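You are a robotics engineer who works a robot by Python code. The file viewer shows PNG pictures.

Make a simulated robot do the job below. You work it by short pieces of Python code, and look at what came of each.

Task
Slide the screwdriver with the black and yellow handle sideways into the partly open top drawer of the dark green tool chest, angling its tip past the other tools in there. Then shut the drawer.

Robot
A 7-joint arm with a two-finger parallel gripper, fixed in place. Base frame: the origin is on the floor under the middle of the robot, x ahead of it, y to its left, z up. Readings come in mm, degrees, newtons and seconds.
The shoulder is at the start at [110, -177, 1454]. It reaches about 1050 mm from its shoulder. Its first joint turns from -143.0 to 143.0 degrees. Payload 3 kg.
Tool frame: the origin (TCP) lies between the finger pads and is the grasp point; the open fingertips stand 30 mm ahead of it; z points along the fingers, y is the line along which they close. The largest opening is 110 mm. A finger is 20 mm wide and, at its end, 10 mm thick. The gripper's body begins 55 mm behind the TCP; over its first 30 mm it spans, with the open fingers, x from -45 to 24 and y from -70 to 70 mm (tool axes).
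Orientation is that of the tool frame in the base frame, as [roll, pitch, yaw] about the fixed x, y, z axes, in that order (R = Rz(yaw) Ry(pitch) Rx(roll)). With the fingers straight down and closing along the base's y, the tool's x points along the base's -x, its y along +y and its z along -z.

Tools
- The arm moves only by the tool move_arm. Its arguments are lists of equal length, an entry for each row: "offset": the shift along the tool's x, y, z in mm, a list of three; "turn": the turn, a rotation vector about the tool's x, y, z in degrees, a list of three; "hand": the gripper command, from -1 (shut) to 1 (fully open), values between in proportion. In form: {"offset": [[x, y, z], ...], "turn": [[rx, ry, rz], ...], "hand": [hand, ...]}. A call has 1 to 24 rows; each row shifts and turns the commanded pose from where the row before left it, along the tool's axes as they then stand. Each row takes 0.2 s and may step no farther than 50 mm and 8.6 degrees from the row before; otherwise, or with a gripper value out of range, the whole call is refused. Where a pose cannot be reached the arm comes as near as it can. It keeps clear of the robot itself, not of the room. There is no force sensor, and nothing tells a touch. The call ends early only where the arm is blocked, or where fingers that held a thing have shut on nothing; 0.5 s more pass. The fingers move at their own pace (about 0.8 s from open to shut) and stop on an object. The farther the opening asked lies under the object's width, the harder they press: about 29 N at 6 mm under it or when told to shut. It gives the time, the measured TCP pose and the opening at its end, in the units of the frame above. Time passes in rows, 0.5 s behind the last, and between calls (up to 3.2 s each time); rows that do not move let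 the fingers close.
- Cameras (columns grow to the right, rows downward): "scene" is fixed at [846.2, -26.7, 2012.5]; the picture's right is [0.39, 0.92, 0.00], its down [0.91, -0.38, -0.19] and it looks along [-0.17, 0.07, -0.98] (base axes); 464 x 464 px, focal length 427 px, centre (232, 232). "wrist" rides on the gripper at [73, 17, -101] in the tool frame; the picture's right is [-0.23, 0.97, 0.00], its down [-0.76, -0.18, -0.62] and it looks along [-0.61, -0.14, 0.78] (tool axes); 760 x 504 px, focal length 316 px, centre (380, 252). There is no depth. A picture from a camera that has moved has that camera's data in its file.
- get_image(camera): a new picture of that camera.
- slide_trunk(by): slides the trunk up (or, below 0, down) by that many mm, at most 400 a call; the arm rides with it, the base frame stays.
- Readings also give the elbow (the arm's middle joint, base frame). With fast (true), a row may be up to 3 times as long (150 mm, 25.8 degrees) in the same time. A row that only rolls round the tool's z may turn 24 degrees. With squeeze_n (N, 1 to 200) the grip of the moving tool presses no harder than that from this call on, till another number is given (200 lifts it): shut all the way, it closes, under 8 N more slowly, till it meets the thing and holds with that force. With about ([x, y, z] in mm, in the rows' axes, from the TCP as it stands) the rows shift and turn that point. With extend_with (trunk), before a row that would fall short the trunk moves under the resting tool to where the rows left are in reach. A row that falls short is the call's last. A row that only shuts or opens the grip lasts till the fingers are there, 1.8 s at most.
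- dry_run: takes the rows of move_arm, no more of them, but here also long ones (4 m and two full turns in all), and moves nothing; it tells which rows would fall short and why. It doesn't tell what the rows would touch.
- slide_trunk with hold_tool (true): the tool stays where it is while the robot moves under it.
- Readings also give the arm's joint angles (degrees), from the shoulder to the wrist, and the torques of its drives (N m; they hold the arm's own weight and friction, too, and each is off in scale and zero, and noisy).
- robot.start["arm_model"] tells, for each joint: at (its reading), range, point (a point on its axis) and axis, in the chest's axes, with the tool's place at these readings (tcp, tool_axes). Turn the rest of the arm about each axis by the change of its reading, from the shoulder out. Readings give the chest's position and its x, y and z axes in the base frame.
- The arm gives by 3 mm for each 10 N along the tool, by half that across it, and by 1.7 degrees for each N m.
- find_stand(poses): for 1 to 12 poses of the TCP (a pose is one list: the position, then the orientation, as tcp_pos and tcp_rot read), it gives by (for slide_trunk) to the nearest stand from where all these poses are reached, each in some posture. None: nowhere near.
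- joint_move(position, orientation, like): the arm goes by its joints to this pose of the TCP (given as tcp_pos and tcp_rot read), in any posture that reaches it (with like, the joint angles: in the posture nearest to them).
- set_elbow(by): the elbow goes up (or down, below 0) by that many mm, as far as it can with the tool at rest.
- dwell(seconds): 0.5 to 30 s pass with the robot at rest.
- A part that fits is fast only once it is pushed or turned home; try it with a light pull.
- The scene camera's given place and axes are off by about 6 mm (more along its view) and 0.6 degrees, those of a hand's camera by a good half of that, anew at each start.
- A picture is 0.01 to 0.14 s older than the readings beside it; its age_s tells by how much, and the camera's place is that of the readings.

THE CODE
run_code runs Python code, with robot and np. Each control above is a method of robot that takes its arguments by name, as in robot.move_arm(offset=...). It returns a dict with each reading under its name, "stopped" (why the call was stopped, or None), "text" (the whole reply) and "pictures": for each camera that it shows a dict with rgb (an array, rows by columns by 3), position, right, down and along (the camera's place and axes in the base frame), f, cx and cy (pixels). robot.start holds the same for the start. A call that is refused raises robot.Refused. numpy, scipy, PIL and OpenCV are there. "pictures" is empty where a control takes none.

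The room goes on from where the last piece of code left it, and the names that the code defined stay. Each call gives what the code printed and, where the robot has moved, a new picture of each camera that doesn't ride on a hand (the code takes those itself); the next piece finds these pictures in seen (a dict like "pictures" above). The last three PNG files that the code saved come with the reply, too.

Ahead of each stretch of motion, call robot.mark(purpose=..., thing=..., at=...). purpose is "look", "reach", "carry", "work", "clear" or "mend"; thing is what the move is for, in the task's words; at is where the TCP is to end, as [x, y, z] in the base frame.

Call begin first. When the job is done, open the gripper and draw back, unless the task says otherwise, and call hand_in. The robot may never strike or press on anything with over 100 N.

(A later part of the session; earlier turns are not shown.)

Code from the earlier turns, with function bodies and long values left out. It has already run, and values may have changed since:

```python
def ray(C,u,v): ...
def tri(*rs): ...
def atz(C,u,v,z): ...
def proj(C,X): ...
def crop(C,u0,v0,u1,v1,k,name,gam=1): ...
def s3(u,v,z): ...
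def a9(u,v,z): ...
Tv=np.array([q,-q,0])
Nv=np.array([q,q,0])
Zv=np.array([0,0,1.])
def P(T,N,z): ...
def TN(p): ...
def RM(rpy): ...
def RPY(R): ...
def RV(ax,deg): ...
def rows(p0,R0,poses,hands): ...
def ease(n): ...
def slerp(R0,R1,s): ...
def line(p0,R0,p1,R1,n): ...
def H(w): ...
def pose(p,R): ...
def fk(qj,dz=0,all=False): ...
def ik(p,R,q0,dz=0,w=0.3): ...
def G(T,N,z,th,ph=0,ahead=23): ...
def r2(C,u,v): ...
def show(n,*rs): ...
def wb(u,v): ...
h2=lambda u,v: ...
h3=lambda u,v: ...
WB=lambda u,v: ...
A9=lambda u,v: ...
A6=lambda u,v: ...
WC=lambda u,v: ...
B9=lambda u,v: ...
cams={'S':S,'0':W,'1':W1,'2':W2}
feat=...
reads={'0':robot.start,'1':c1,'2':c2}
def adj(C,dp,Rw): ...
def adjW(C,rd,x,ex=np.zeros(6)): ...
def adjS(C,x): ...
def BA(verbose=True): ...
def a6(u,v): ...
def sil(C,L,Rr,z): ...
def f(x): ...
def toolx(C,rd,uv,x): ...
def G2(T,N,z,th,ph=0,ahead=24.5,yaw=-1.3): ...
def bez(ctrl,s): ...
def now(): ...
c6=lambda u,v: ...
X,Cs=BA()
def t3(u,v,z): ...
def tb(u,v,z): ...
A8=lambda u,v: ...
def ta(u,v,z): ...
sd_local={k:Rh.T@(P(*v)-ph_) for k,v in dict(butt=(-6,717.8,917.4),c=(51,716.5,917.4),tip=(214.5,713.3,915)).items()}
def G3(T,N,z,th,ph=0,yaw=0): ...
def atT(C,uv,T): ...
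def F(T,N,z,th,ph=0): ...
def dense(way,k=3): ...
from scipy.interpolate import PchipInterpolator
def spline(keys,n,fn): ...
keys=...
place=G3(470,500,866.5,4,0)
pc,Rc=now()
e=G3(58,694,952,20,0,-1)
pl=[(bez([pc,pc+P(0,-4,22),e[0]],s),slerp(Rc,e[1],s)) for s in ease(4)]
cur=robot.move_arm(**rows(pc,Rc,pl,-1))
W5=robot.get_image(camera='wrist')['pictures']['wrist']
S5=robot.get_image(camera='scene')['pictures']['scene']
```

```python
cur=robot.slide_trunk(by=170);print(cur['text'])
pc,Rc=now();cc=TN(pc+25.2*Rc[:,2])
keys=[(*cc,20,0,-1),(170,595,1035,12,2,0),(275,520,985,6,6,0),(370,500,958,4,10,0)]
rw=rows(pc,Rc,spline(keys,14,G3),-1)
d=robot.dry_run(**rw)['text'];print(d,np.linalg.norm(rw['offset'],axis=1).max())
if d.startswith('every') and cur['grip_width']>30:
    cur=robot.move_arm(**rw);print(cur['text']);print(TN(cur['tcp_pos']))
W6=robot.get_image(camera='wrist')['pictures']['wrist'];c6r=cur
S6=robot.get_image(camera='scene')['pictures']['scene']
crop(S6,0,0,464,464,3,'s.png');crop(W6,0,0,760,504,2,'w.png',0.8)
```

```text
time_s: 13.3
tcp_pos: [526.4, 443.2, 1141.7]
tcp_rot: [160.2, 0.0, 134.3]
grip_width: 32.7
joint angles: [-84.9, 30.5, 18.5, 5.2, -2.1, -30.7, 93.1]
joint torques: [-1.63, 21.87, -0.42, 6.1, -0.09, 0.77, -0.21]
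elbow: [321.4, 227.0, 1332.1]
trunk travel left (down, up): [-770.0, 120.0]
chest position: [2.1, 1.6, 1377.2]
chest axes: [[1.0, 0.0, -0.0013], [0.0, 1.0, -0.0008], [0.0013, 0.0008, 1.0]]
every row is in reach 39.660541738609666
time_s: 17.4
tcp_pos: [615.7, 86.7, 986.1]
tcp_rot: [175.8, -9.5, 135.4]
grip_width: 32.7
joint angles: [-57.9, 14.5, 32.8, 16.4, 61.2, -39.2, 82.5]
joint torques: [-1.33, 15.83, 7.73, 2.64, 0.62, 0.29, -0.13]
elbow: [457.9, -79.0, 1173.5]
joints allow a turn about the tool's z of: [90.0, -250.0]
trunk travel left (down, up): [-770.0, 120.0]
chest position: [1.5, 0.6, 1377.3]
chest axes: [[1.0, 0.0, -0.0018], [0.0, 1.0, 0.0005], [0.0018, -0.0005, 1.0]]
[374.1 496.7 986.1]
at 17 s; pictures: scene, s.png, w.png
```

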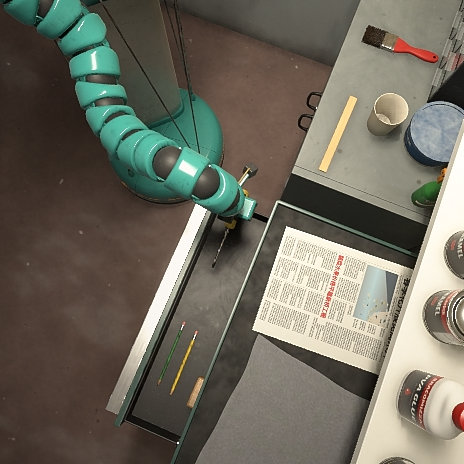

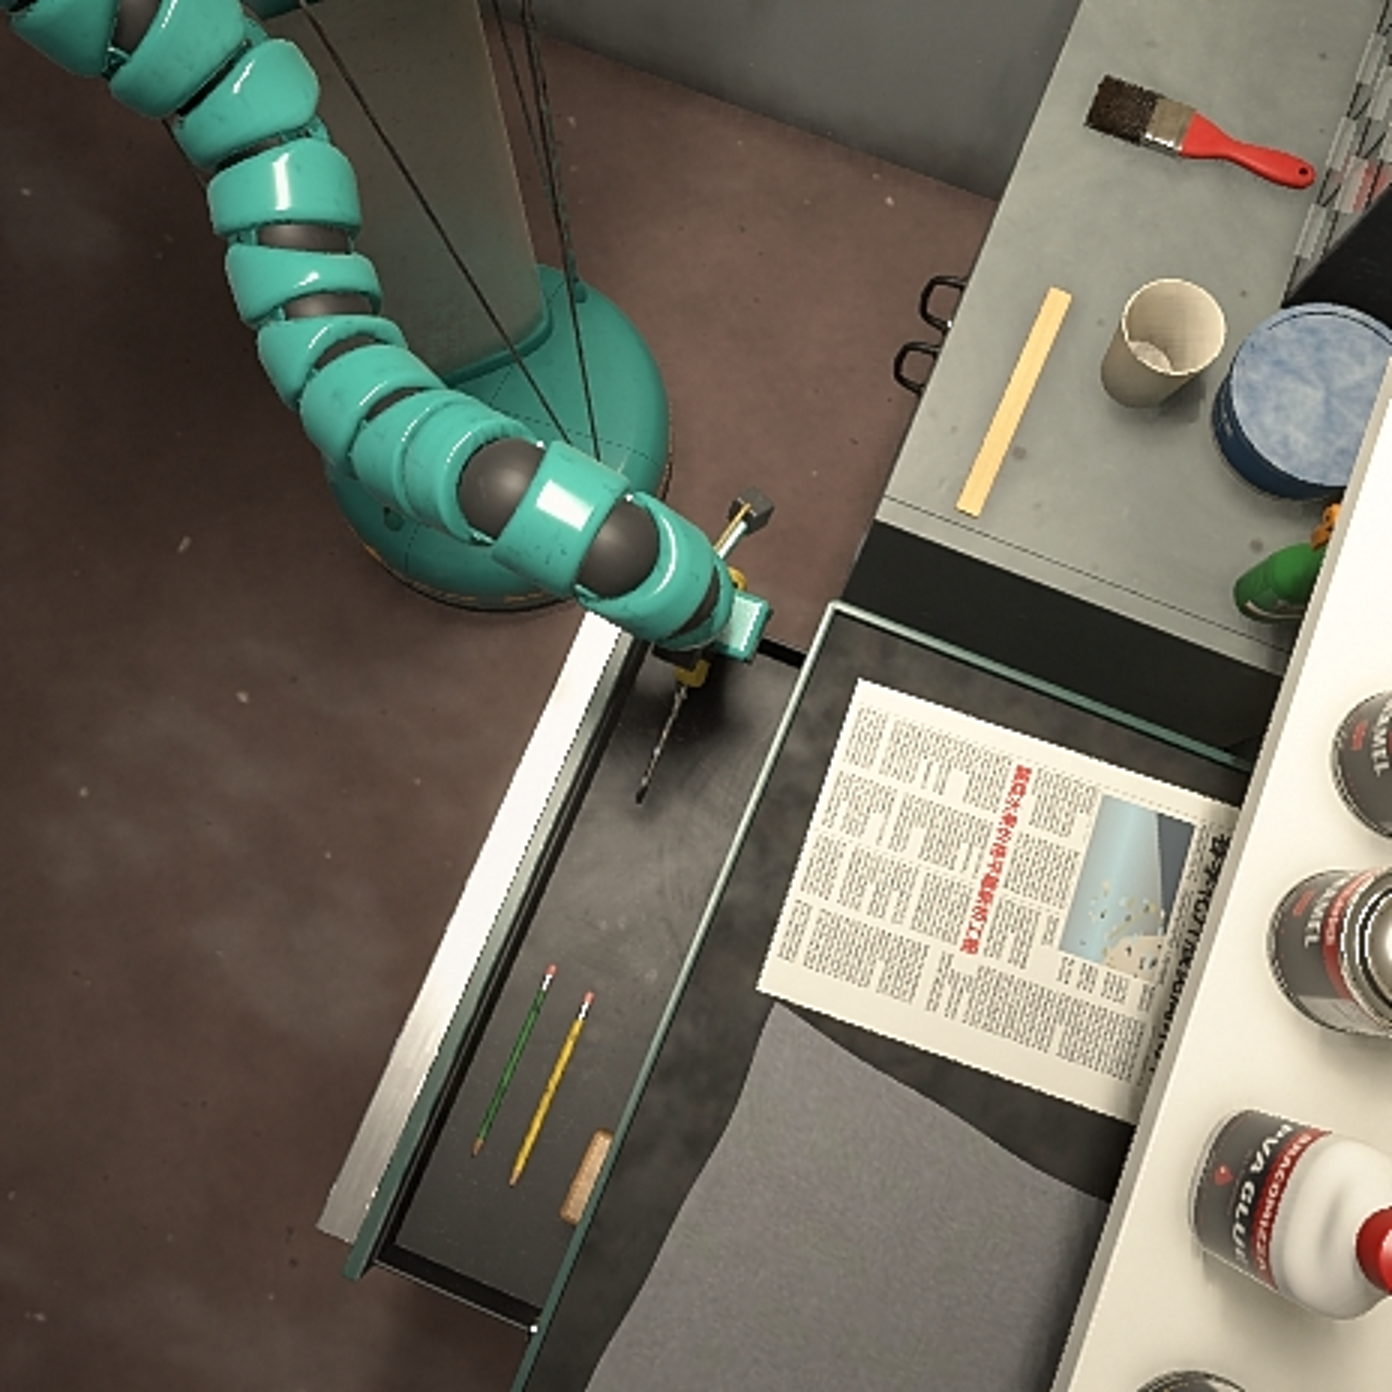

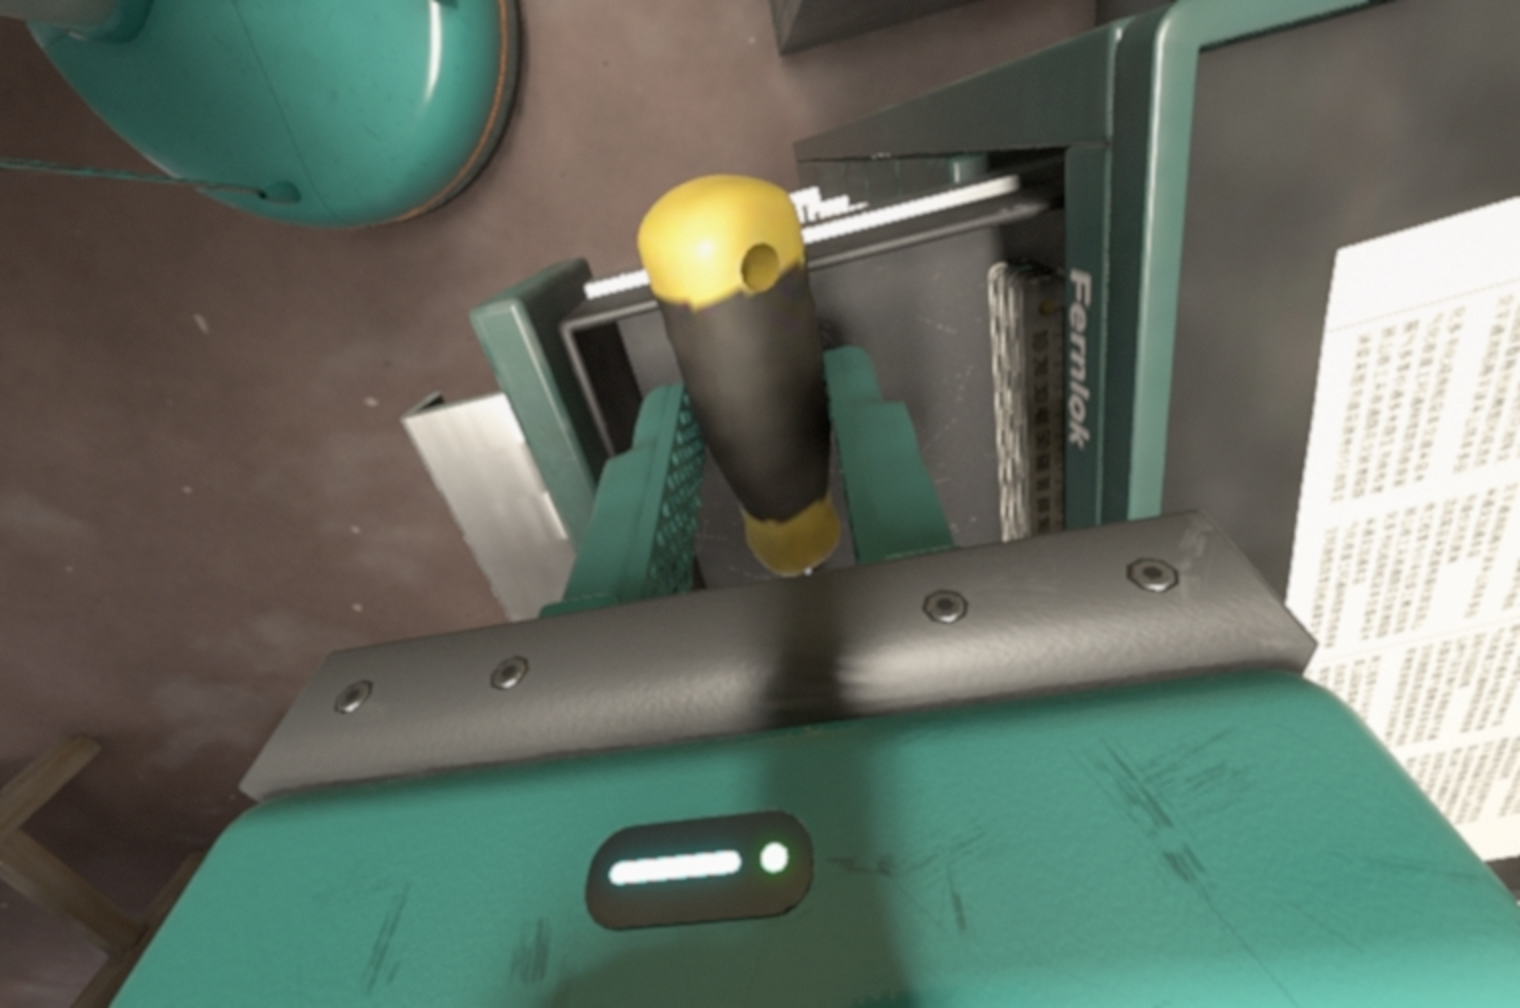

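```python
cams['6']=W6;reads['6']=c6r
feat['dr_out']['6']=h2(471,312);feat['dr_in']['6']=h2(519,296);feat['hd_out']['6']=h2(403,419)
feat['side']={'6':h2(561,324),'S':B9(455,256),'0':WC(388,703)}
feat['lip']={'6':h2(436,393),'0':WC(204,650)}
feat['fr_bot']={'6':h2(586,258),'0':WC(484,528)}
feat['paper']={'6':h2(1338,250),'S':B9(1045,503)}
feat['f_1']['6']=h2(201,322) if False else None; del feat['f_1']['6']
feat['anchor']['6']=h2(281,191)
X,Cs=BA();C=Cs['6']
def atN(C,uv,N):
    p,d=ray(C,*uv);return TN(p+d*(N-p@Nv)/(d@Nv))
print('cam',TN(C['position']))
print('floor/front wall',atN(C,h2(620,322),446.5),atN(C,h2(642,395),446.5),atN(C,h2(705,587),446.5))
print('rule',[TN(atz(C,*h2(*uv),851)) for uv in [(988,272),(1003,540)]])
print('chest face',[atN(C,h2(*uv),586) for uv in [(1068,147),(1065,525),(1112,145),(1160,30),(1132,515),(795,145)]])
print('tip seen',proj(Cs['S'],np.array(cur['tcp_pos'])+RM(cur['tcp_rot'])@sd_local['tip'])*3)
crop(W6,190,60,600,320,4,'a.png',0.7)
```

```text
rms 10.874401932656928 [ -2.39  12.41  -0.53  -0.01  -0.41   0.23   4.14  -0.58 -10.61  -0.05   0.29  -0.42 901.75] 1.762359255248177
[ 1.2   0.4  -0.46  0.07 -0.12  0.11 -0.24 -0.08 -0.29 -0.02  0.12  0.04 -0.44  0.97  0.35 -0.12  0.05 -0.07 -0.19  0.03  0.   -0.07  0.04  0.1  -0.25 -0.37
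  0.8   1.13 -0.05 -0.15]
hole [ 12.5 718.5 933.9] [1.1 0.7 2.2]
st3 [167.7 684.  907.9] [1.2 0.9 1.8]
st4 [167.  662.7 906.8] [1.2 1.  1.8]
st1 [-71.5 669.  905.6] [1.3 1.3 3. ]
st2 [-70.7 691.2 906.6] [1.3 1.4 3. ]
b_spot2 [ 92.9 696.3 901.8] [1.2 0.9 1.8]
b_sp3 [ 93.4 924.1 901.8] [2.1 1.4 1.8]
b_sp4 [ 93.8 947.7 901.7] [2.6 1.5 1.8]
b_sp [ 93.6 632.4 901.8] [2.  1.7 1.8]
b_corner [201.6 596.  901.7] [1.4 1.2 1.8]
f_1 [ 536.5 -220.8   -0. ] [3.8 4.5 1.9]
f_2 [ 770.8 -383.1   -0.6] [4.3 5.5 1.9]
f_3 [ 945.6 -476.8   -0.1] [4.7 6.8 2. ]
f_4 [709.9  14.2  -0.9] [3.6 4.2 1.9]
anchor [ 80.2 210.8 171.8] [ 5.   7.1 17.1]
chestback [ 310.3 1044.1  968.4] [4.7 1.6 2.5]
dr_out [331.7 429.6 932.7] [1.1 1.4 1.9]
dr_in [330.9 442.9 930.8] [1.1 1.4 1.9]
hd_out [355.4 397.1 930.7] [1.2 1.7 1.9]
notch [ 17.4 704.7 929.5] [1.4 0.6 3.2]
notch2 [ 80.5 710.4 924.2] [1.6 0.8 2.5]
side [342.9 445.9 912.5] [1.1 1.6 2.1]
lip [355.  396.9 907.1] [1.3 2.  2.1]
fr_bot [330.3 443.9 845.7] [1.2 2.  2.5]
paper [360.2 632.9 965.1] [1.5 1.4 2.5]
[ 2.  -1.  -1.   0.6  0.7 -0.6  0.1 -0.2 -0.4 -1.7  0.6 -0.8  0.2 -0.7  1.1 -0.5  0.1 -0.4]
cam [ 316.8  504.6 1109.8]
floor/front wall [358.2 446.5 833.8] [389.9 446.5 837.5] [495.7 446.5 837.1]
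rule [array([370.7, 596.1, 851. ]), array([496.6, 595.7, 851. ])]
chest face [array([328.1, 586. , 938.4]), array([437.1, 586. , 935.8]), array([328.5, 586. , 958.1]), array([310.7, 586. , 973.2]), array([413.3, 586. , 972.1]), array([298.6, 586. , 293.2])]
tip seen [630.73804226 808.94726542]
at 17 s; pictures: a.png
```

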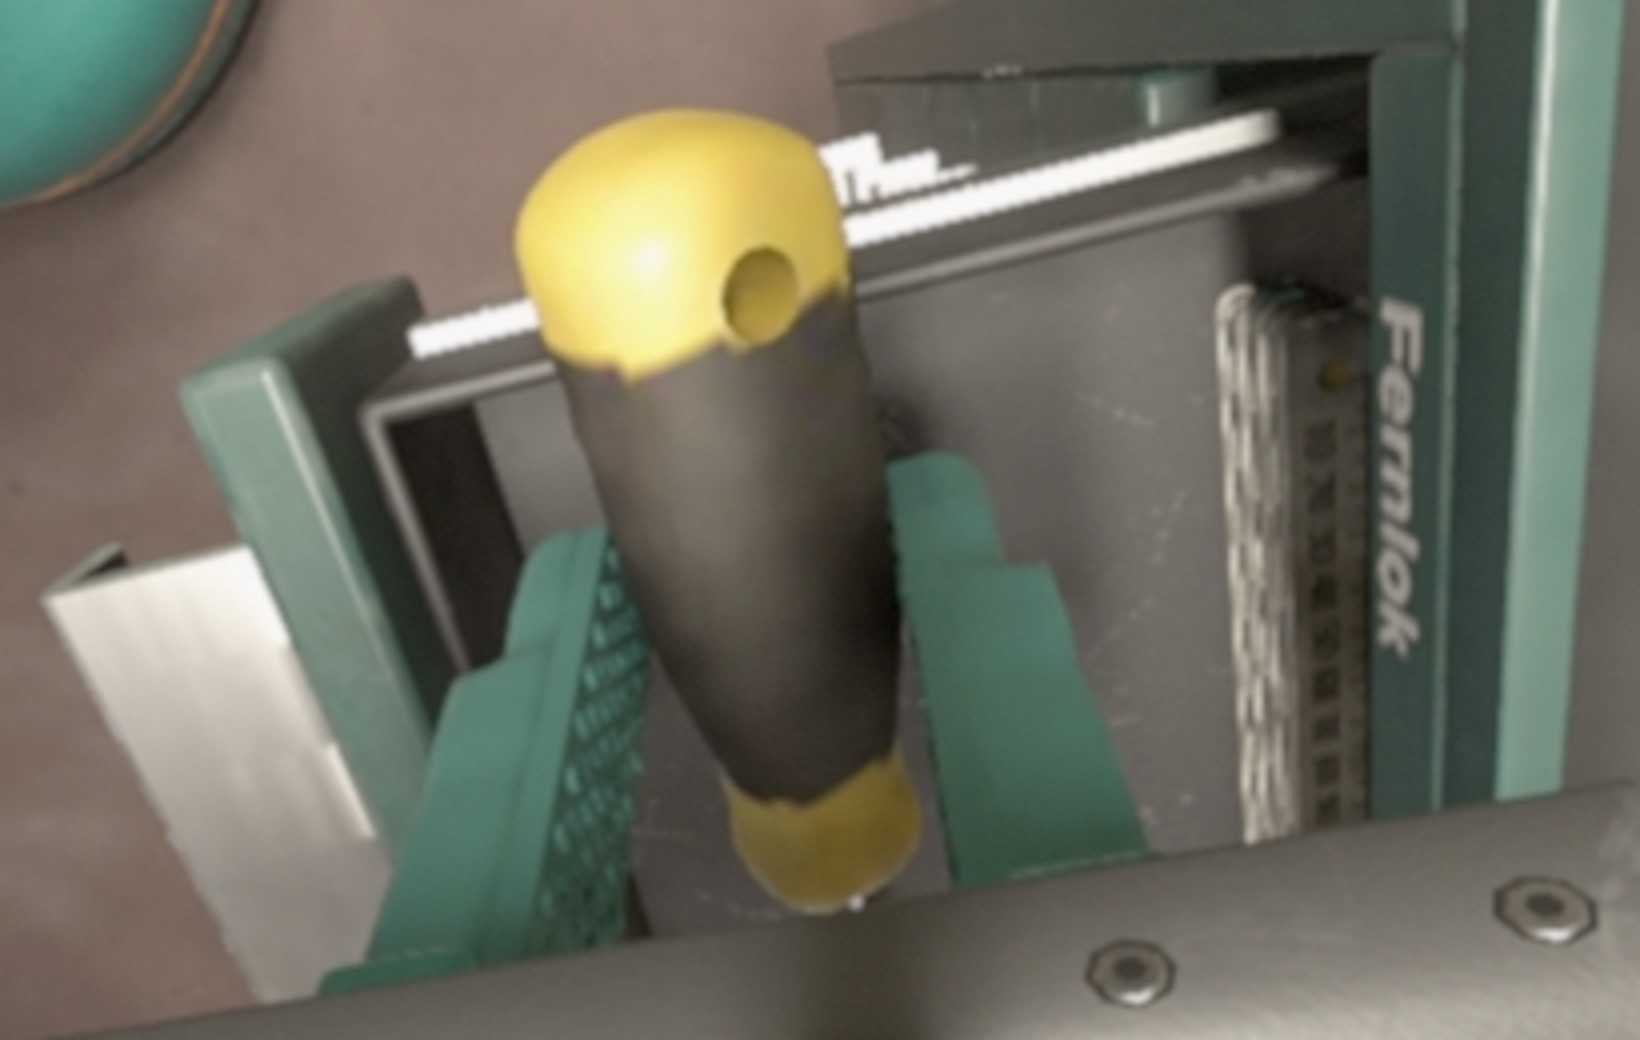

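```python
del feat['anchor']['6']
X,Cs=BA();C=Cs['6']
a4=lambda u,v:(190+u/4,60+v/4)
wt=[TN(atz(C,*a4(*uv),912)) for uv in [(385,425),(470,665)]];print('wall top inner',wt)
Nw=np.mean([w[1] for w in wt])
print('floor/front wall',[atN(C,a4(*uv),Nw) for uv in [(477,402),(523,555),(648,930)]])
print('rule',[TN(atz(C,*h2(*uv),851)) for uv in [(988,272),(1003,540)]])
print('chest face',[atN(C,h2(*uv),586) for uv in [(1068,147),(1065,525),(1112,145),(1160,30),(1132,515),(795,145)]])
print('tip seen',proj(Cs['S'],np.array(cur['tcp_pos'])+RM(cur['tcp_rot'])@sd_local['tip'])*3)
CS=Cs['S']
print('side top',tb(457,261,912),tb(888,436,912),ta(284,957,912),ta(703,1139,912))
for z in (848,852,856): print('floor',z,tb(462,315,z),tb(870,475,z),ta(332,918,z),ta(725,1092,z))
pc,Rc=now();cc=TN(pc+25.2*Rc[:,2])
keys=[(*cc,4,9.5,0),(425,500,922,4,12,0),(460,500,888,4,6,0),(465,500,876,4,1,0)]
pl=spline(keys,8,G3)
for p,R in pl: print([TN(p+R@v) for v in sd_local.values()],TN(p+R@[0,70,-55]),TN(p+R@[-45,-70,-55]))
rw=rows(pc,Rc,pl,-1)
print(robot.dry_run(**rows(pc,Rc,pl+[G3(465,500,866,4,0),F(467,495,945,6),F(520,420,960,15),F(570,372,945,25),F(590,365,915,30),F(590,450,915,30),F(590,540,915,30),F(580,470,950,30)],-1))['text'])
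```

```text
rms 0.5215429766071649 [ -0.04   2.67   3.37   0.25  -0.34  -0.03   4.71   0.15  -9.85  -0.02   0.04  -0.18 900.75] 1.782506673284593
[ 0.54  0.52  0.1   0.06 -0.05  0.02 -0.37 -0.15 -0.35  0.05  0.06  0.01 -0.46  0.63  0.32 -0.05  0.   -0.07  0.09 -0.24 -0.03  0.   -0.    0.09 -0.18 -0.01
  0.2  -0.01  0.01 -0.  ]
hole [ 13.2 719.6 932.6] [1.1 0.7 2.2]
st3 [169.2 684.  906.7] [1.2 0.9 1.8]
st4 [168.6 662.6 905.6] [1.2 0.9 1.8]
st1 [-71.1 669.5 905.6] [1.3 1.3 2.9]
st2 [-70.2 691.8 906.5] [1.3 1.3 2.9]
b_spot2 [ 93.9 696.8 900.8] [1.2 0.9 1.8]
b_sp3 [ 95.7 925.7 900.8] [2.1 1.4 1.8]
b_sp4 [ 96.3 949.4 900.8] [2.5 1.5 1.8]
b_sp [ 94.5 632.3 900.8] [2.  1.7 1.8]
b_corner [203.1 595.2 900.7] [1.4 1.1 1.8]
f_1 [ 533.8 -221.8    0.2] [3.4 4.1 1.9]
f_2 [ 767.3 -385.4   -0.2] [3.8 4.8 1.9]
f_3 [ 942.4 -481.    -0. ] [4.2 6.2 2. ]
f_4 [708.6  12.1  -0.4] [3.3 3.7 1.9]
anchor [ 76.2 226.8 202.3] [2.9 3.1 6.2]
chestback [ 313.  1043.8  968.9] [4.7 1.5 2.5]
dr_out [333.9 427.1 931.3] [1.1 1.1 1.9]
dr_in [333.2 440.5 929.3] [1.1 1.  1.9]
hd_out [357.9 393.9 929.5] [1.2 1.3 1.9]
notch [ 18.2 705.8 927.8] [1.4 0.6 3.2]
notch2 [ 81.4 711.  923.2] [1.6 0.8 2.5]
side [345.6 443.3 911. ] [1.1 1.1 2. ]
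lip [358.1 393.1 905.1] [1.2 1.4 2.1]
fr_bot [334.1 440.2 842.6] [1.2 1.2 2.4]
paper [362.2 631.9 962.3] [1.5 1.1 2.4]
[ 1.5 -0.7 -1.5  0.6  0.8 -0.1 -0.1  0.2 -0.  -1.7  0.8 -1.2  0.3 -1.2  1.2 -0.8  0.1 -0.8]
wall top inner [array([348.6, 445.8, 912. ]), array([389.5, 445.1, 912. ])]
floor/front wall [array([359.4, 445.4, 846.6]), array([391.1, 445.4, 850.9]), array([490.4, 445.4, 851.4])]
rule [array([374.1, 592.4, 851. ]), array([500.7, 592.6, 851. ])]
chest face [array([330.6, 586. , 932.5]), array([442.3, 586. , 931.3]), array([330.7, 586. , 953.2]), array([312.3, 586. , 968.7]), array([416.5, 586. , 969.1]), array([311.4, 586. , 147.6])]
tip seen [635.25421978 806.47304424]
side top [348.1 446.8 912. ] [348.9 584.5 912. ] [946.7 445.5 912. ] [945.8 583.6 912. ]
floor 848 [348.1 447.1 848. ] [347.1 584.  848. ] [949.4 446.9 848. ] [949.6 584.7 848. ]
floor 852 [349.  447.6 852. ] [348.  584.1 852. ] [948.3 447.4 852. ] [948.4 584.7 852. ]
floor 856 [350. 448. 856.] [349. 584. 856.] [947.2 447.8 856. ] [947.2 584.6 856. ]
[array([321.9, 496.9, 966.5]), array([378. , 497.7, 956.3]), array([538.5, 499.6, 924.8])] [ 392.4  563.1 1040. ] [ 436.6  424.1 1022.1]
[array([334.9, 497.3, 959.1]), array([390.8, 498.2, 948. ]), array([550.7, 500.3, 913.7])] [ 406.5  563.6 1031.4] [ 450.6  424.6 1012.8]
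[array([350.5, 497.8, 948.4]), array([406.3, 498.6, 936.8]), array([565.9, 500.8, 901.1])] [ 422.8  564.1 1020.1] [ 466.8  425.1 1001.1]
[array([367. , 498. , 935.5]), array([422.8, 498.9, 923.8]), array([582.4, 501.1, 887.7])] [ 439.4  564.4 1007. ] [483.4 425.3 987.9]
[array([383.5, 498.1, 920.9]), array([439.5, 498.9, 910.2]), array([599.6, 500.9, 876.9])] [454.7 564.3 993.7] [498.9 425.3 975.4]
[array([397.1, 498.3, 904.9]), array([453.6, 498.9, 896.8]), array([615.1, 500.4, 871.3])] [465.  564.3 981. ] [509.5 425.1 964.8]
[array([404.9, 498.5, 889.5]), array([461.7, 498.9, 884.7]), array([624.5, 499.7, 868.5])] [468.6 564.3 969.4] [513.4 424.9 955.8]
[array([408.1, 498.8, 876.8]), array([465.1, 498.9, 875.9]), array([628.6, 498.9, 870.9])] [466.4 564.2 960.9] [511.4 424.6 950.3]
every row is in reach
at 17 s; pictures: scene
```

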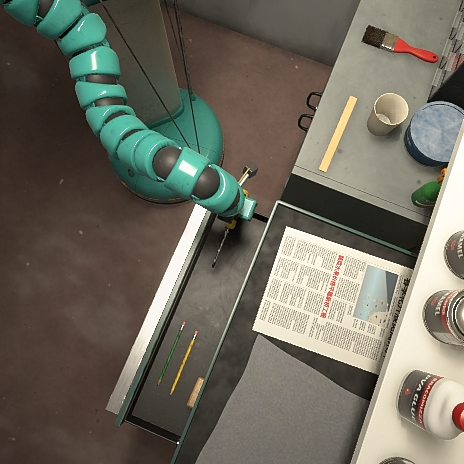

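```python
keys=[(*cc,4,9.5,0),(425,500,922,3.5,12,0),(462,501,886,2.5,5.5,0),(470,501,868,2,0,0)]
pl=spline(keys,10,G3)
for p,R in pl: print([TN(p+R@v) for v in sd_local.values()])
rw=rows(pc,Rc,pl,-1)
d=robot.dry_run(**rw)['text'];print(d)
if d.startswith('every'):
    robot.mark(purpose='carry',thing='screwdriver with the black and yellow handle',at=pl[-1][0].round(1).tolist())
    cur=robot.move_arm(**rw);print(cur['text']);print(TN(pl[-1][0]),TN(cur['tcp_pos']))
W7=robot.get_image(camera='wrist')['pictures']['wrist'];c7=cur
S7=robot.get_image(camera='scene')['pictures']['scene']
crop(S7,130,150,330,400,5,'s.png');crop(W7,0,0,760,504,2,'w.png',0.8);crop(W7,190,40,600,320,4,'a.png',0.7)
```

```text
[array([320.2, 496.8, 967.3]), array([376.4, 497.5, 957.3]), array([536.9, 499.4, 926.2])]
[array([330.3, 497. , 961.8]), array([386.3, 497.8, 950.9]), array([546.4, 499.8, 917.5])]
[array([342.8, 497.3, 953.8]), array([398.7, 498.1, 942.4]), array([558.4, 500.2, 907.2])]
[array([356.6, 497.7, 943.8]), array([412.4, 498.5, 932.1]), array([571.9, 500.6, 896.2])]
[array([370.7, 498.2, 932.5]), array([426.5, 498.9, 920.7]), array([586. , 500.8, 884.7])]
[array([384.8, 498.7, 919.4]), array([440.8, 499.3, 908.9]), array([601.1, 500.9, 876.5])]
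[array([397.1, 499.3, 904.9]), array([453.5, 499.7, 897. ]), array([615.1, 500.7, 871.8])]
[array([405.6, 499.6, 890.7]), array([462.4, 499.9, 885.5]), array([625. , 500.3, 867.9])]
[array([410.5, 499.7, 877.3]), array([467.5, 499.9, 875. ]), array([630.8, 499.9, 866.2])]
[array([413.1, 499.8, 867.8]), array([470.1, 499.9, 867.9]), array([633.6, 499.7, 865.8])]
every row is in reach
time_s: 19.7
tcp_pos: [684.5, 22.2, 897.3]
tcp_rot: [177.8, -0.5, 135.4]
grip_width: 32.7
joint angles: [-57.4, 17.2, 27.4, 9.4, 32.7, -33.2, 60.9]
joint torques: [1.0, 2.59, 6.59, -5.22, -1.05, 0.12, -0.23]
elbow: [469.7, -43.8, 1142.8]
joints allow a turn about the tool's z of: [120.0, -230.0]
trunk travel left (down, up): [-770.0, 120.0]
chest position: [0.4, -1.5, 1377.0]
chest axes: [[1.0, 0.0002, -0.0005], [-0.0002, 1.0, 0.0003], [0.0005, -0.0003, 1.0]]
[470.  500.1 893.2] [468.3 499.7 897.3]
at 20 s; pictures: scene, s.png, w.png, a.png
```

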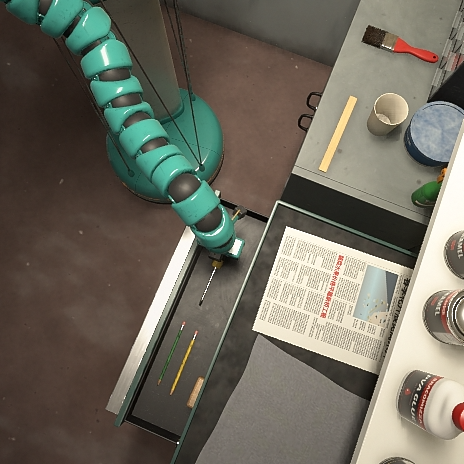

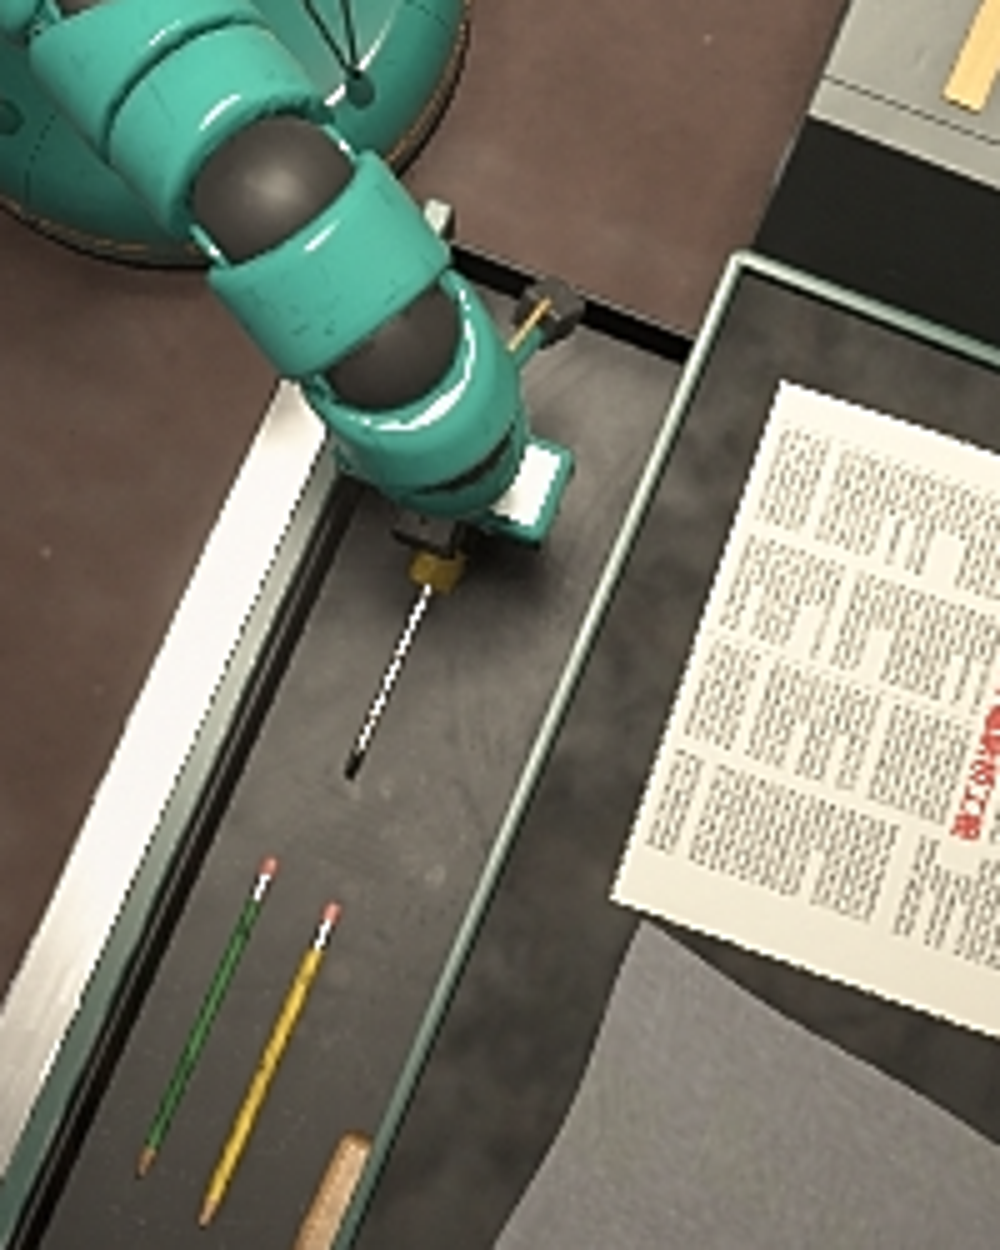

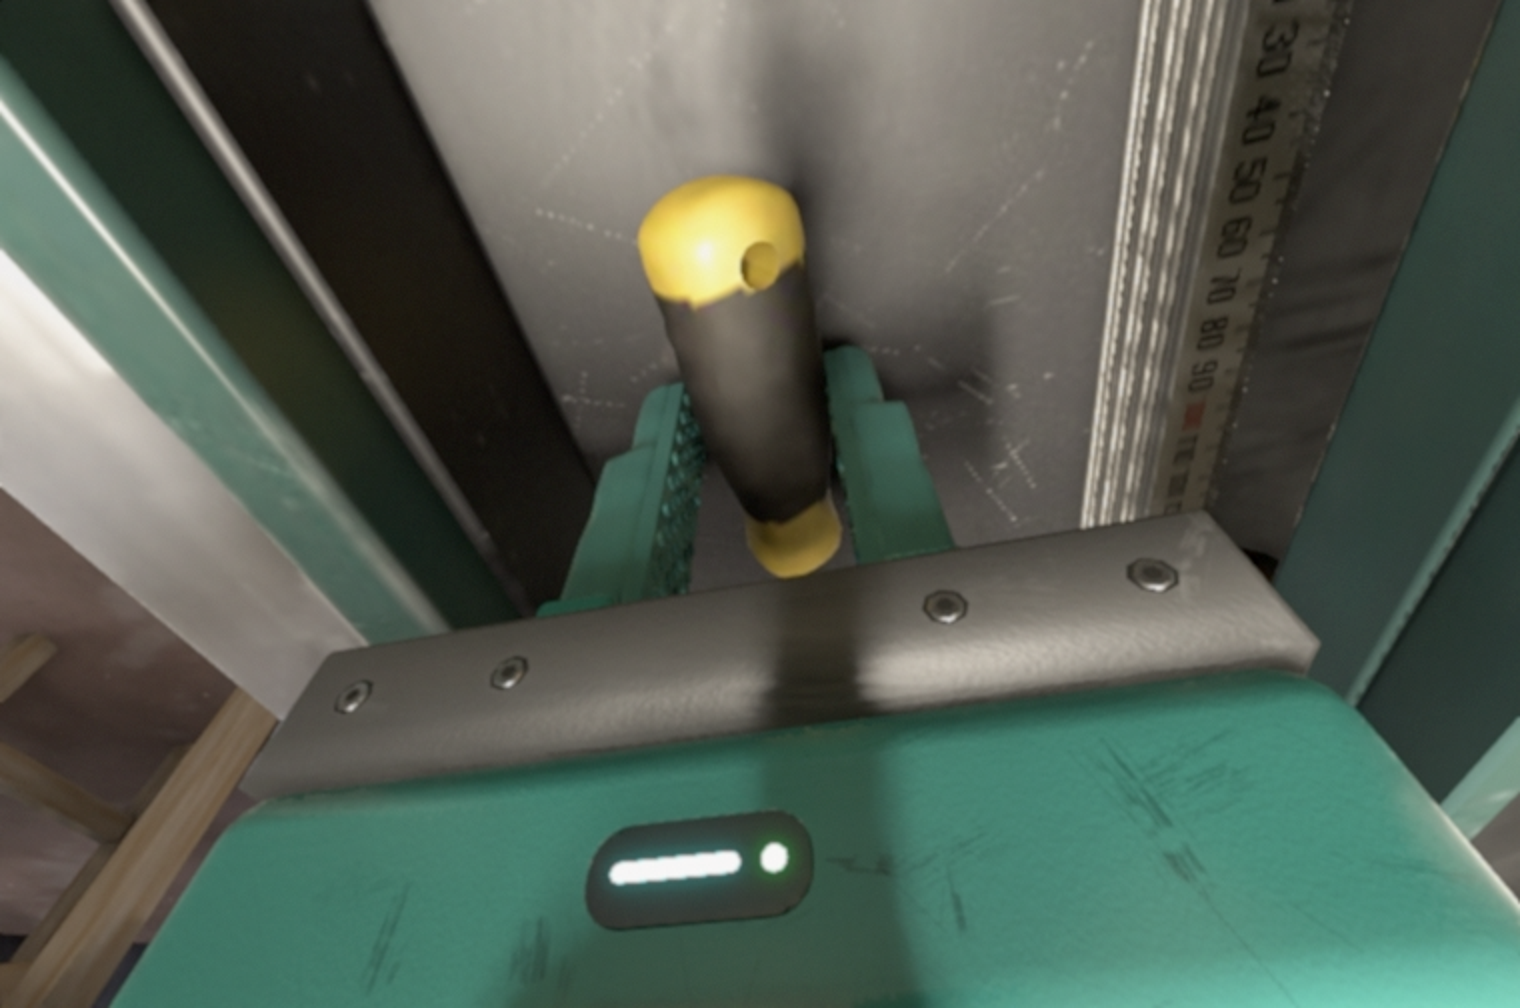

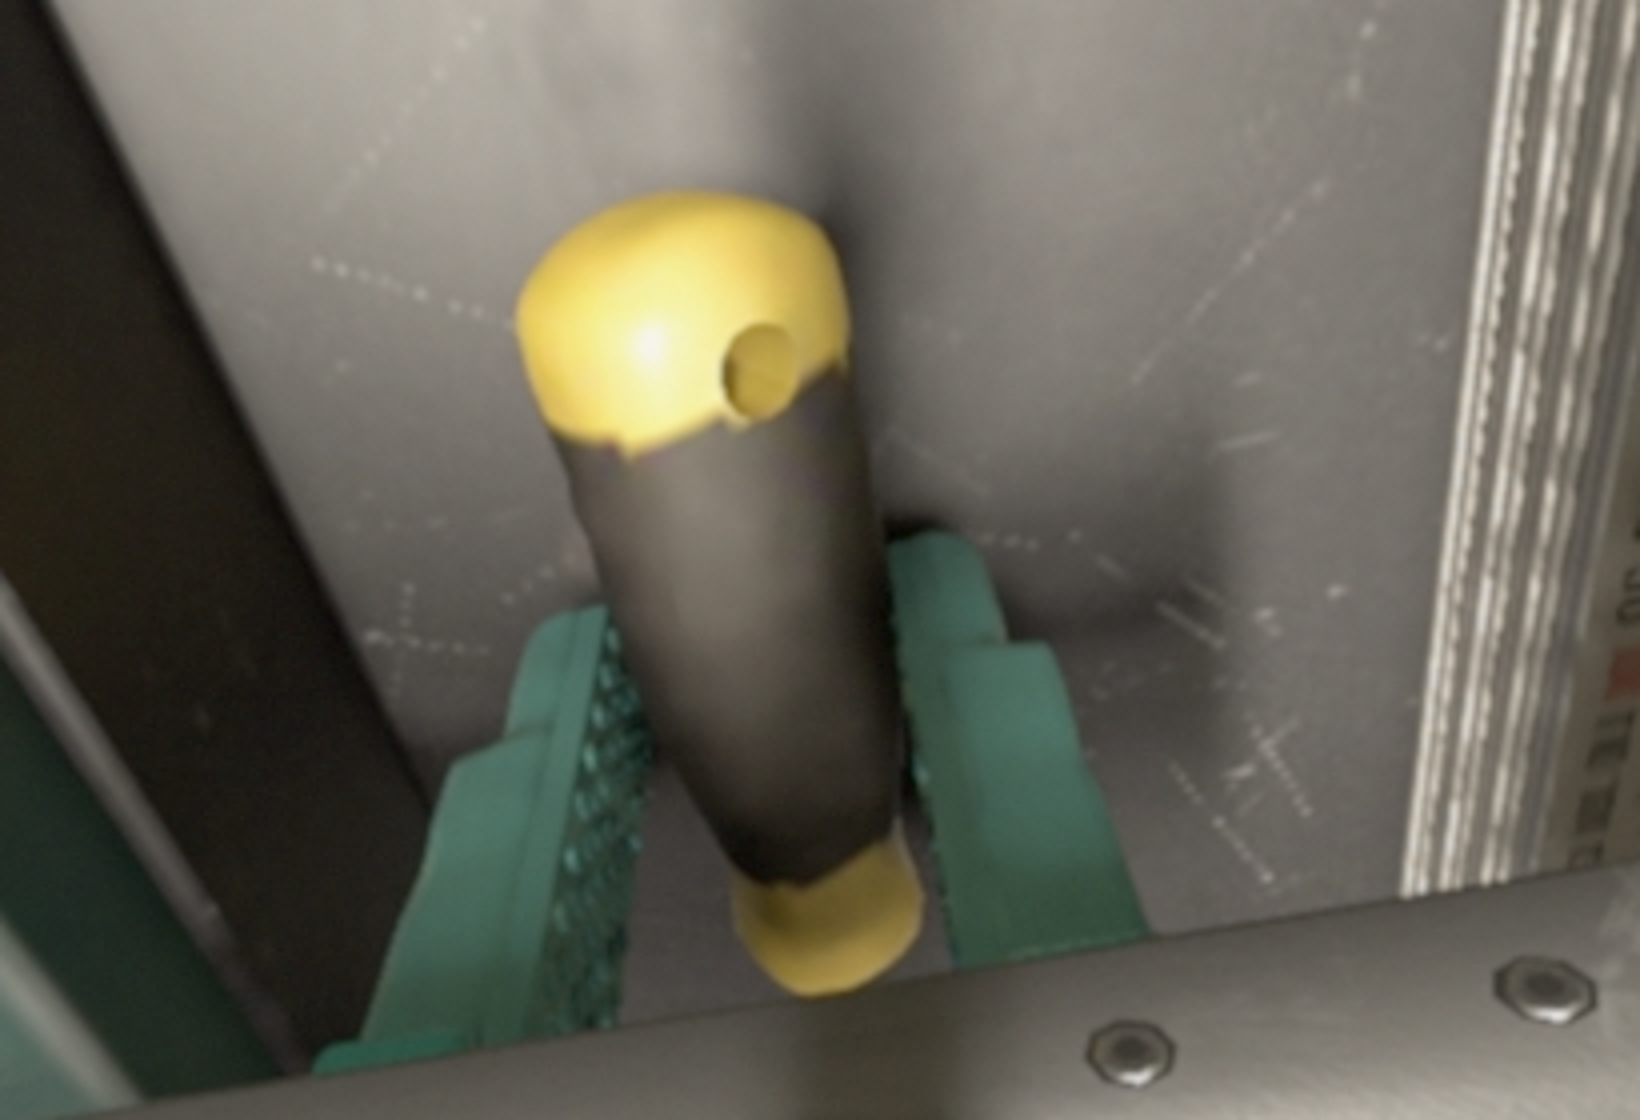

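```python
print('lower handles',[atT(Cs['0'],WC(*uv),358) for uv in [(858,525),(932,555),(912,396),(975,425),(950,290),(1008,320)]])
print('own',[atT(Cs['0'],WC(*uv),358) for uv in [(163,710),(287,750)]])
print('2nd front top',[TN(atz(Cs['6'],*a4(*uv),839)) for uv in [(1142,85),(1212,72)]])
pc,Rc=now();ff=TN(pc+30*Rc[:,2]);print(ff)
keys=[(ff[0],ff[1],ff[2]+4,2.2,0.5),(470,500,905,3,0),(480,486,950,7,0),(515,425,966,16,0),(556,370,950,26,0),(578,362,917,30,0)]
pl=spline(keys,13,F)
hs=[H(46)]*4+[H(30),H(15)]+[-1]*7
for (p,R),h in zip(pl,hs): print(TN(p+R@[0,-33,30]),TN(p+R@[0,0,30]),TN(p+R@[0,10,30]),h)
up=(pc+4*Zv,Rc)
print(robot.dry_run(**rows(pc,Rc,[up]+pl+[F(580,n,912,30) for n in (400,440,480,520,555)],-1))['text'])
```

```text
lower handles [array([358. , 552.8, 742.5]), array([358. , 584.9, 741.3]), array([358. , 554.6, 648.1]), array([358. , 585.5, 647.8]), array([358. , 553.5, 555.1]), array([358. , 585.3, 556.2])]
own [array([358. , 394.1, 929.2]), array([358. , 426.5, 928.5])]
2nd front top [array([333.5, 584.8, 839. ]), array([334.4, 598. , 839. ])]
[468.  500.9 867.3]
[468.2 467.8 880.2] [468.2 500.8 881.5] [468.2 510.8 881.9] -0.1636363636363637
[469.3 467.4 895.1] [469.3 500.4 896.7] [469.3 510.4 897.2] -0.1636363636363637
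[471.3 465.7 914.4] [471.3 498.7 916.5] [471.3 508.6 917.1] -0.1636363636363637
[476.1 459.  937.3] [476.1 491.9 940.5] [476.1 501.8 941.5] -0.1636363636363637
[483.5 447.6 949.2] [483.5 480.3 953.8] [483.5 490.2 955.2] -0.4545454545454546
[495.8 425.7 955.1] [495.8 458.1 961.6] [495.8 467.9 963.6] -0.7272727272727273
[510.6 400.1 957.2] [510.6 432.  965.7] [510.6 441.6 968.3] -1
[525.3 377.3 954.1] [525.3 408.6 964.6] [525.3 418.1 967.8] -1
[540.2 355.4 946.5] [540.2 385.9 959.1] [540.2 395.2 962.9] -1
[553.6 341.7 937.4] [553.6 371.5 951.6] [553.6 380.5 955.9] -1
[564.4 336.5 925.7] [564.4 365.7 941. ] [564.4 374.5 945.6] -1
[572.7 333.8 911.2] [572.7 362.7 927.2] [572.7 371.4 932.1] -1
[578.  333.4 900.5] [578. 362. 917.] [578.  370.7 922. ] -1
every row is in reach
at 20 s; pictures: scene
```

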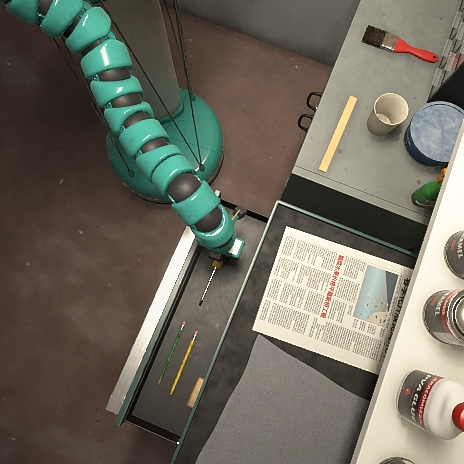

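```python
cmd=G3(470,501,868,2,0,0)
u=(cmd[0]+3*Zv,cmd[1])
ff=TN(u[0]+30*u[1][:,2])
keys=[(*ff,2,0),(471,500,905,3,0),(482,484,956,8,0)]
pl=[u,u]+spline(keys,5,F)
robot.mark(purpose='clear',thing='screwdriver with the black and yellow handle',at=pl[-1][0].round(1).tolist())
cur=robot.move_arm(**rows(*cmd,pl,H(48)));print(cur['text']);print(TN(pl[-1][0]),TN(cur['tcp_pos']))
W8=robot.get_image(camera='wrist')['pictures']['wrist'];c8=cur
S8=robot.get_image(camera='scene')['pictures']['scene']
crop(S8,130,150,330,400,5,'s.png');crop(W8,0,0,760,504,2,'w.png',0.8)
```

```text
time_s: 21.8
tcp_pos: [679.2, -1.4, 984.9]
tcp_rot: [172.1, -0.2, 135.3]
grip_width: 47.9
joint angles: [-47.9, 14.4, 30.9, 17.4, 51.5, -38.0, 72.9]
joint torques: [-0.98, 15.69, 6.88, 2.56, 0.14, 0.12, -0.21]
elbow: [469.5, -119.9, 1167.1]
joints allow a turn about the tool's z of: [100.0, -240.0]
trunk travel left (down, up): [-770.0, 120.0]
chest position: [2.4, -0.7, 1376.5]
chest axes: [[1.0, 0.0, -0.0019], [0.0, 1.0, 0.0008], [0.0019, -0.0008, 1.0]]
[482.  479.8 985.7] [481.3 479.3 984.9]
at 22 s; pictures: scene, s.png, w.png
```

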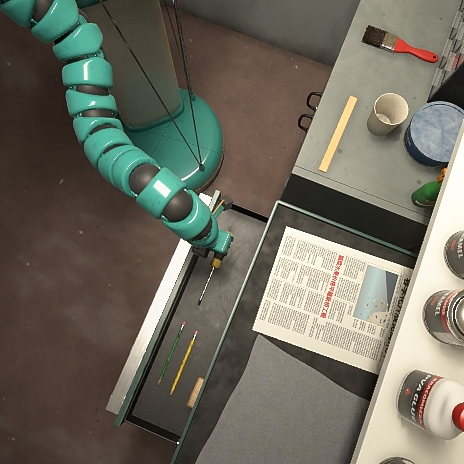

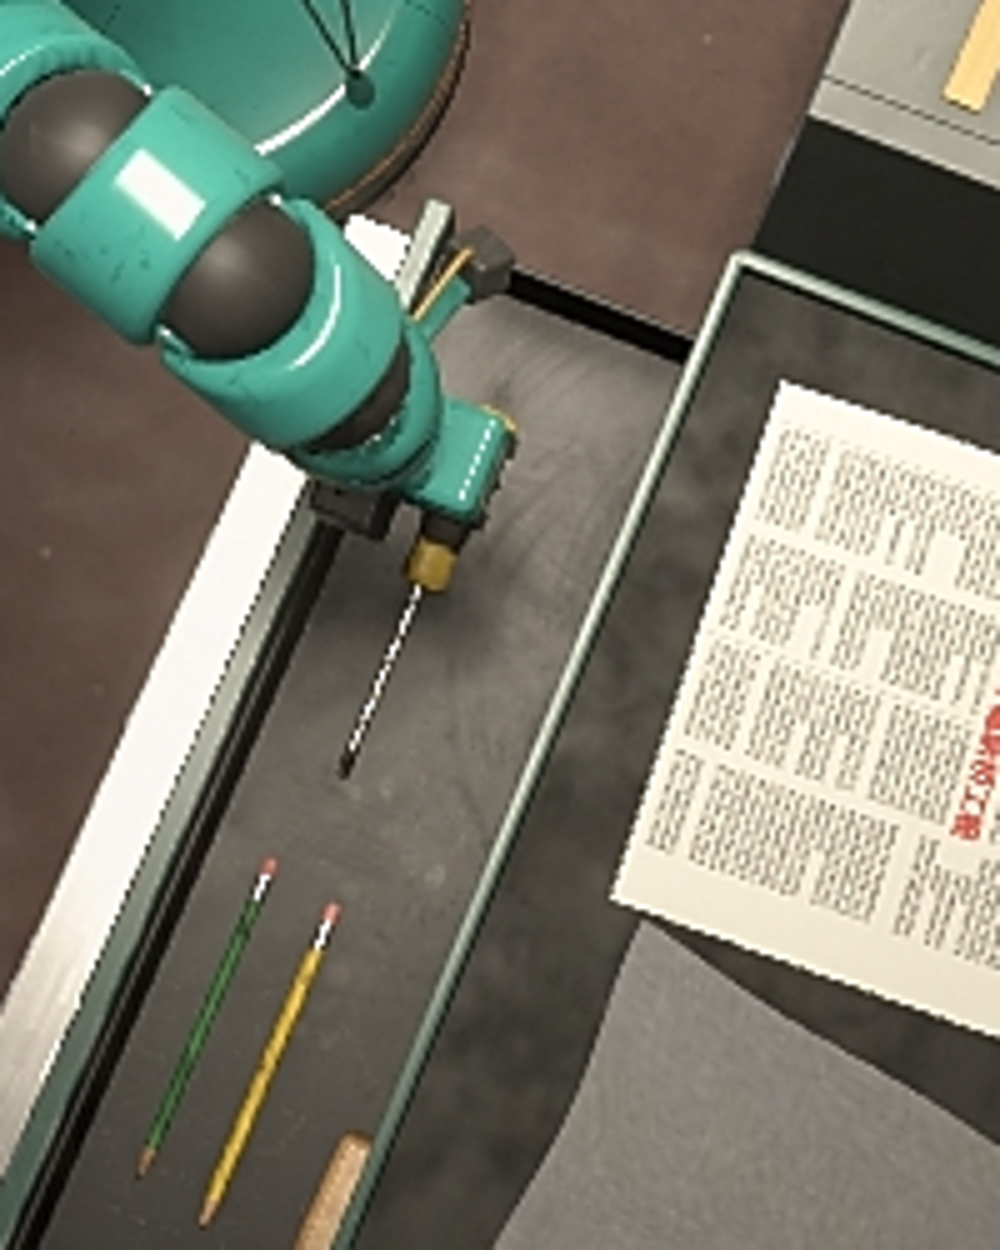

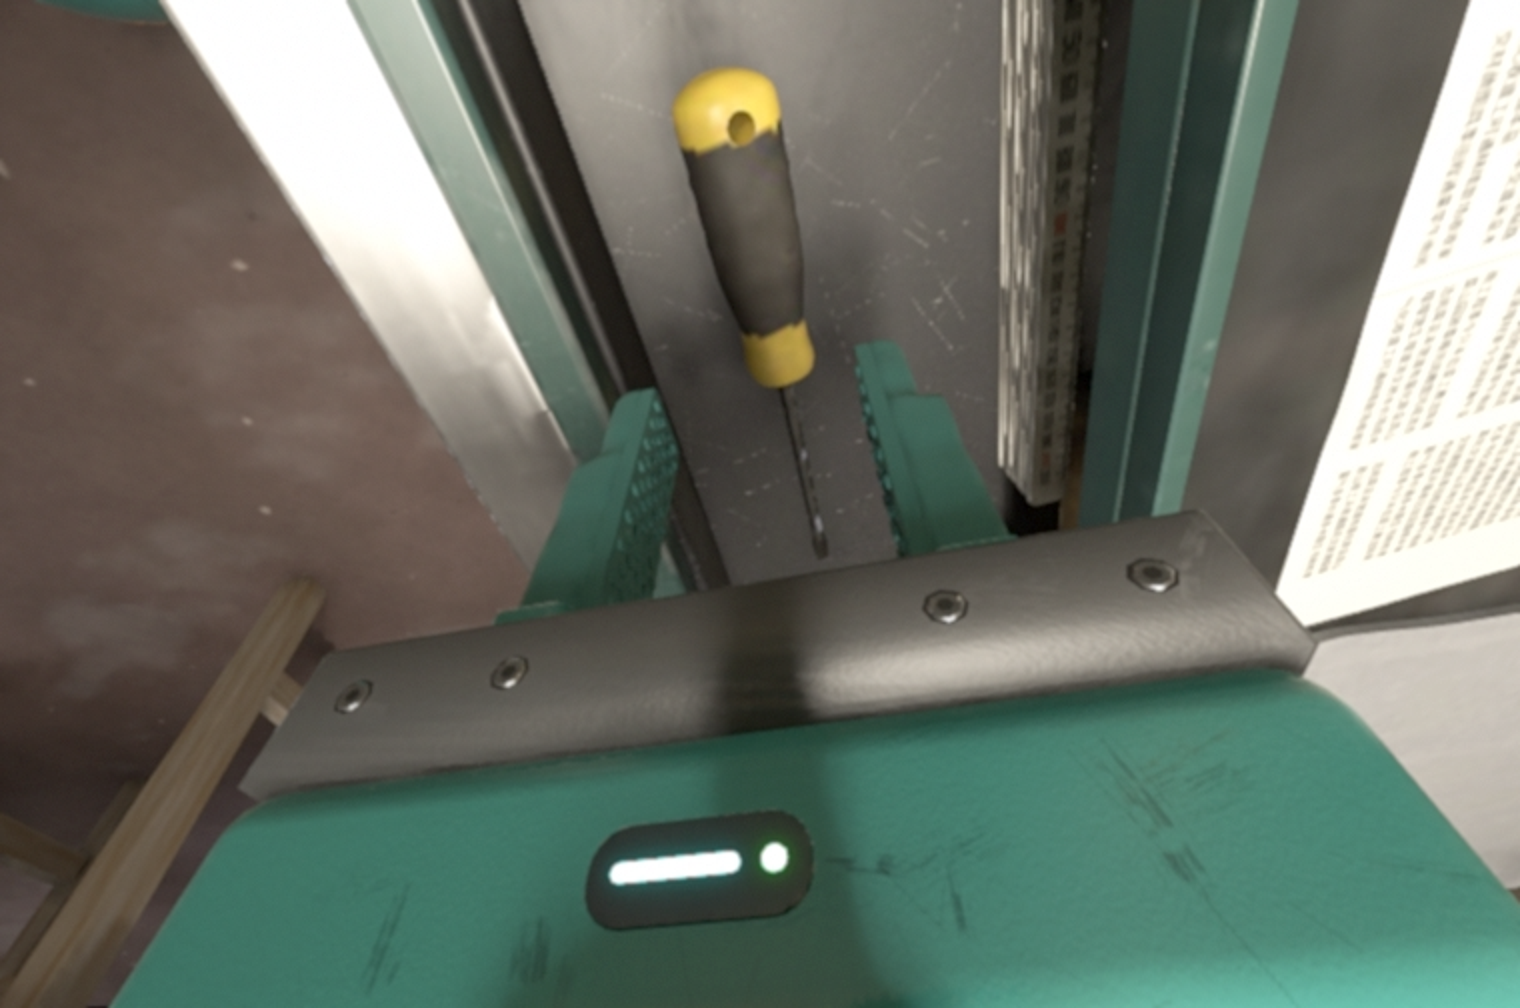

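```python
pc,Rc=now();ff=TN(pc+30*Rc[:,2])
keys=[(*ff,8,0),(530,425,960,15,0),(578,374,946,26,0),(600,368,913,30,0)]
pl=spline(keys,8,F)
for p,R in pl: print(TN(p+R@[0,-20,30]),TN(p+R@[0,0,30]),TN(p+R@[0,10,30]))
d=robot.dry_run(**rows(pc,Rc,pl+[F(600,n,912,30) for n in (400,440,480,520,555)],-1))['text'];print(d)
if d.startswith('every'):
    robot.mark(purpose='reach',thing='top drawer of the dark green tool chest',at=pl[-1][0].round(1).tolist())
    cur=robot.move_arm(**rows(pc,Rc,pl,-1));print(cur['text']);print(TN(pl[-1][0]),TN(cur['tcp_pos']))
    W9=robot.get_image(camera='wrist')['pictures']['wrist'];c9=cur
    S9=robot.get_image(camera='scene')['pictures']['scene']
    crop(S9,90,150,330,464,4,'s.png');crop(W9,0,0,760,504,2,'w.png',0.8)
```

```text
[489.5 453.  954.2] [489.5 472.8 957.3] [489.5 482.7 958.9]
[503.6 436.1 955.5] [503.6 455.7 959.3] [503.6 465.5 961.1]
[521.5 415.2 955.3] [521.5 434.7 960. ] [521.5 444.4 962.3]
[541.9 391.5 953. ] [541.9 410.6 959. ] [541.9 420.2 962. ]
[563.1 366.9 945.3] [563.1 385.3 953. ] [563.1 394.6 956.9]
[580.7 355.  935.1] [580.7 372.9 944.1] [580.7 381.9 948.5]
[593.  351.4 917.2] [593.  368.9 926.9] [593.  377.6 931.7]
[600.  350.7 903. ] [600. 368. 913.] [600.  376.7 918. ]
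every row is in reach
time_s: 23.8
tcp_pos: [674.9, -175.6, 941.1]
tcp_rot: [150.1, 0.1, 134.9]
grip_width: 0.0
joint angles: [-11.2, 8.1, 28.1, 23.1, 72.0, -29.8, 61.9]
joint torques: [-1.42, 11.36, 7.21, 3.1, 0.71, 0.91, -0.2]
elbow: [386.5, -317.4, 1095.9]
joints allow a turn about the tool's z of: [110.0, -230.0]
trunk travel left (down, up): [-770.0, 120.0]
chest position: [1.8, -2.0, 1377.7]
chest axes: [[1.0, 0.0003, -0.0015], [-0.0003, 1.0, 0.0019], [0.0015, -0.0019, 1.0]]
[600. 353. 939.] [601.4 353.1 941.1]
at 24 s; pictures: scene, s.png, w.png
```

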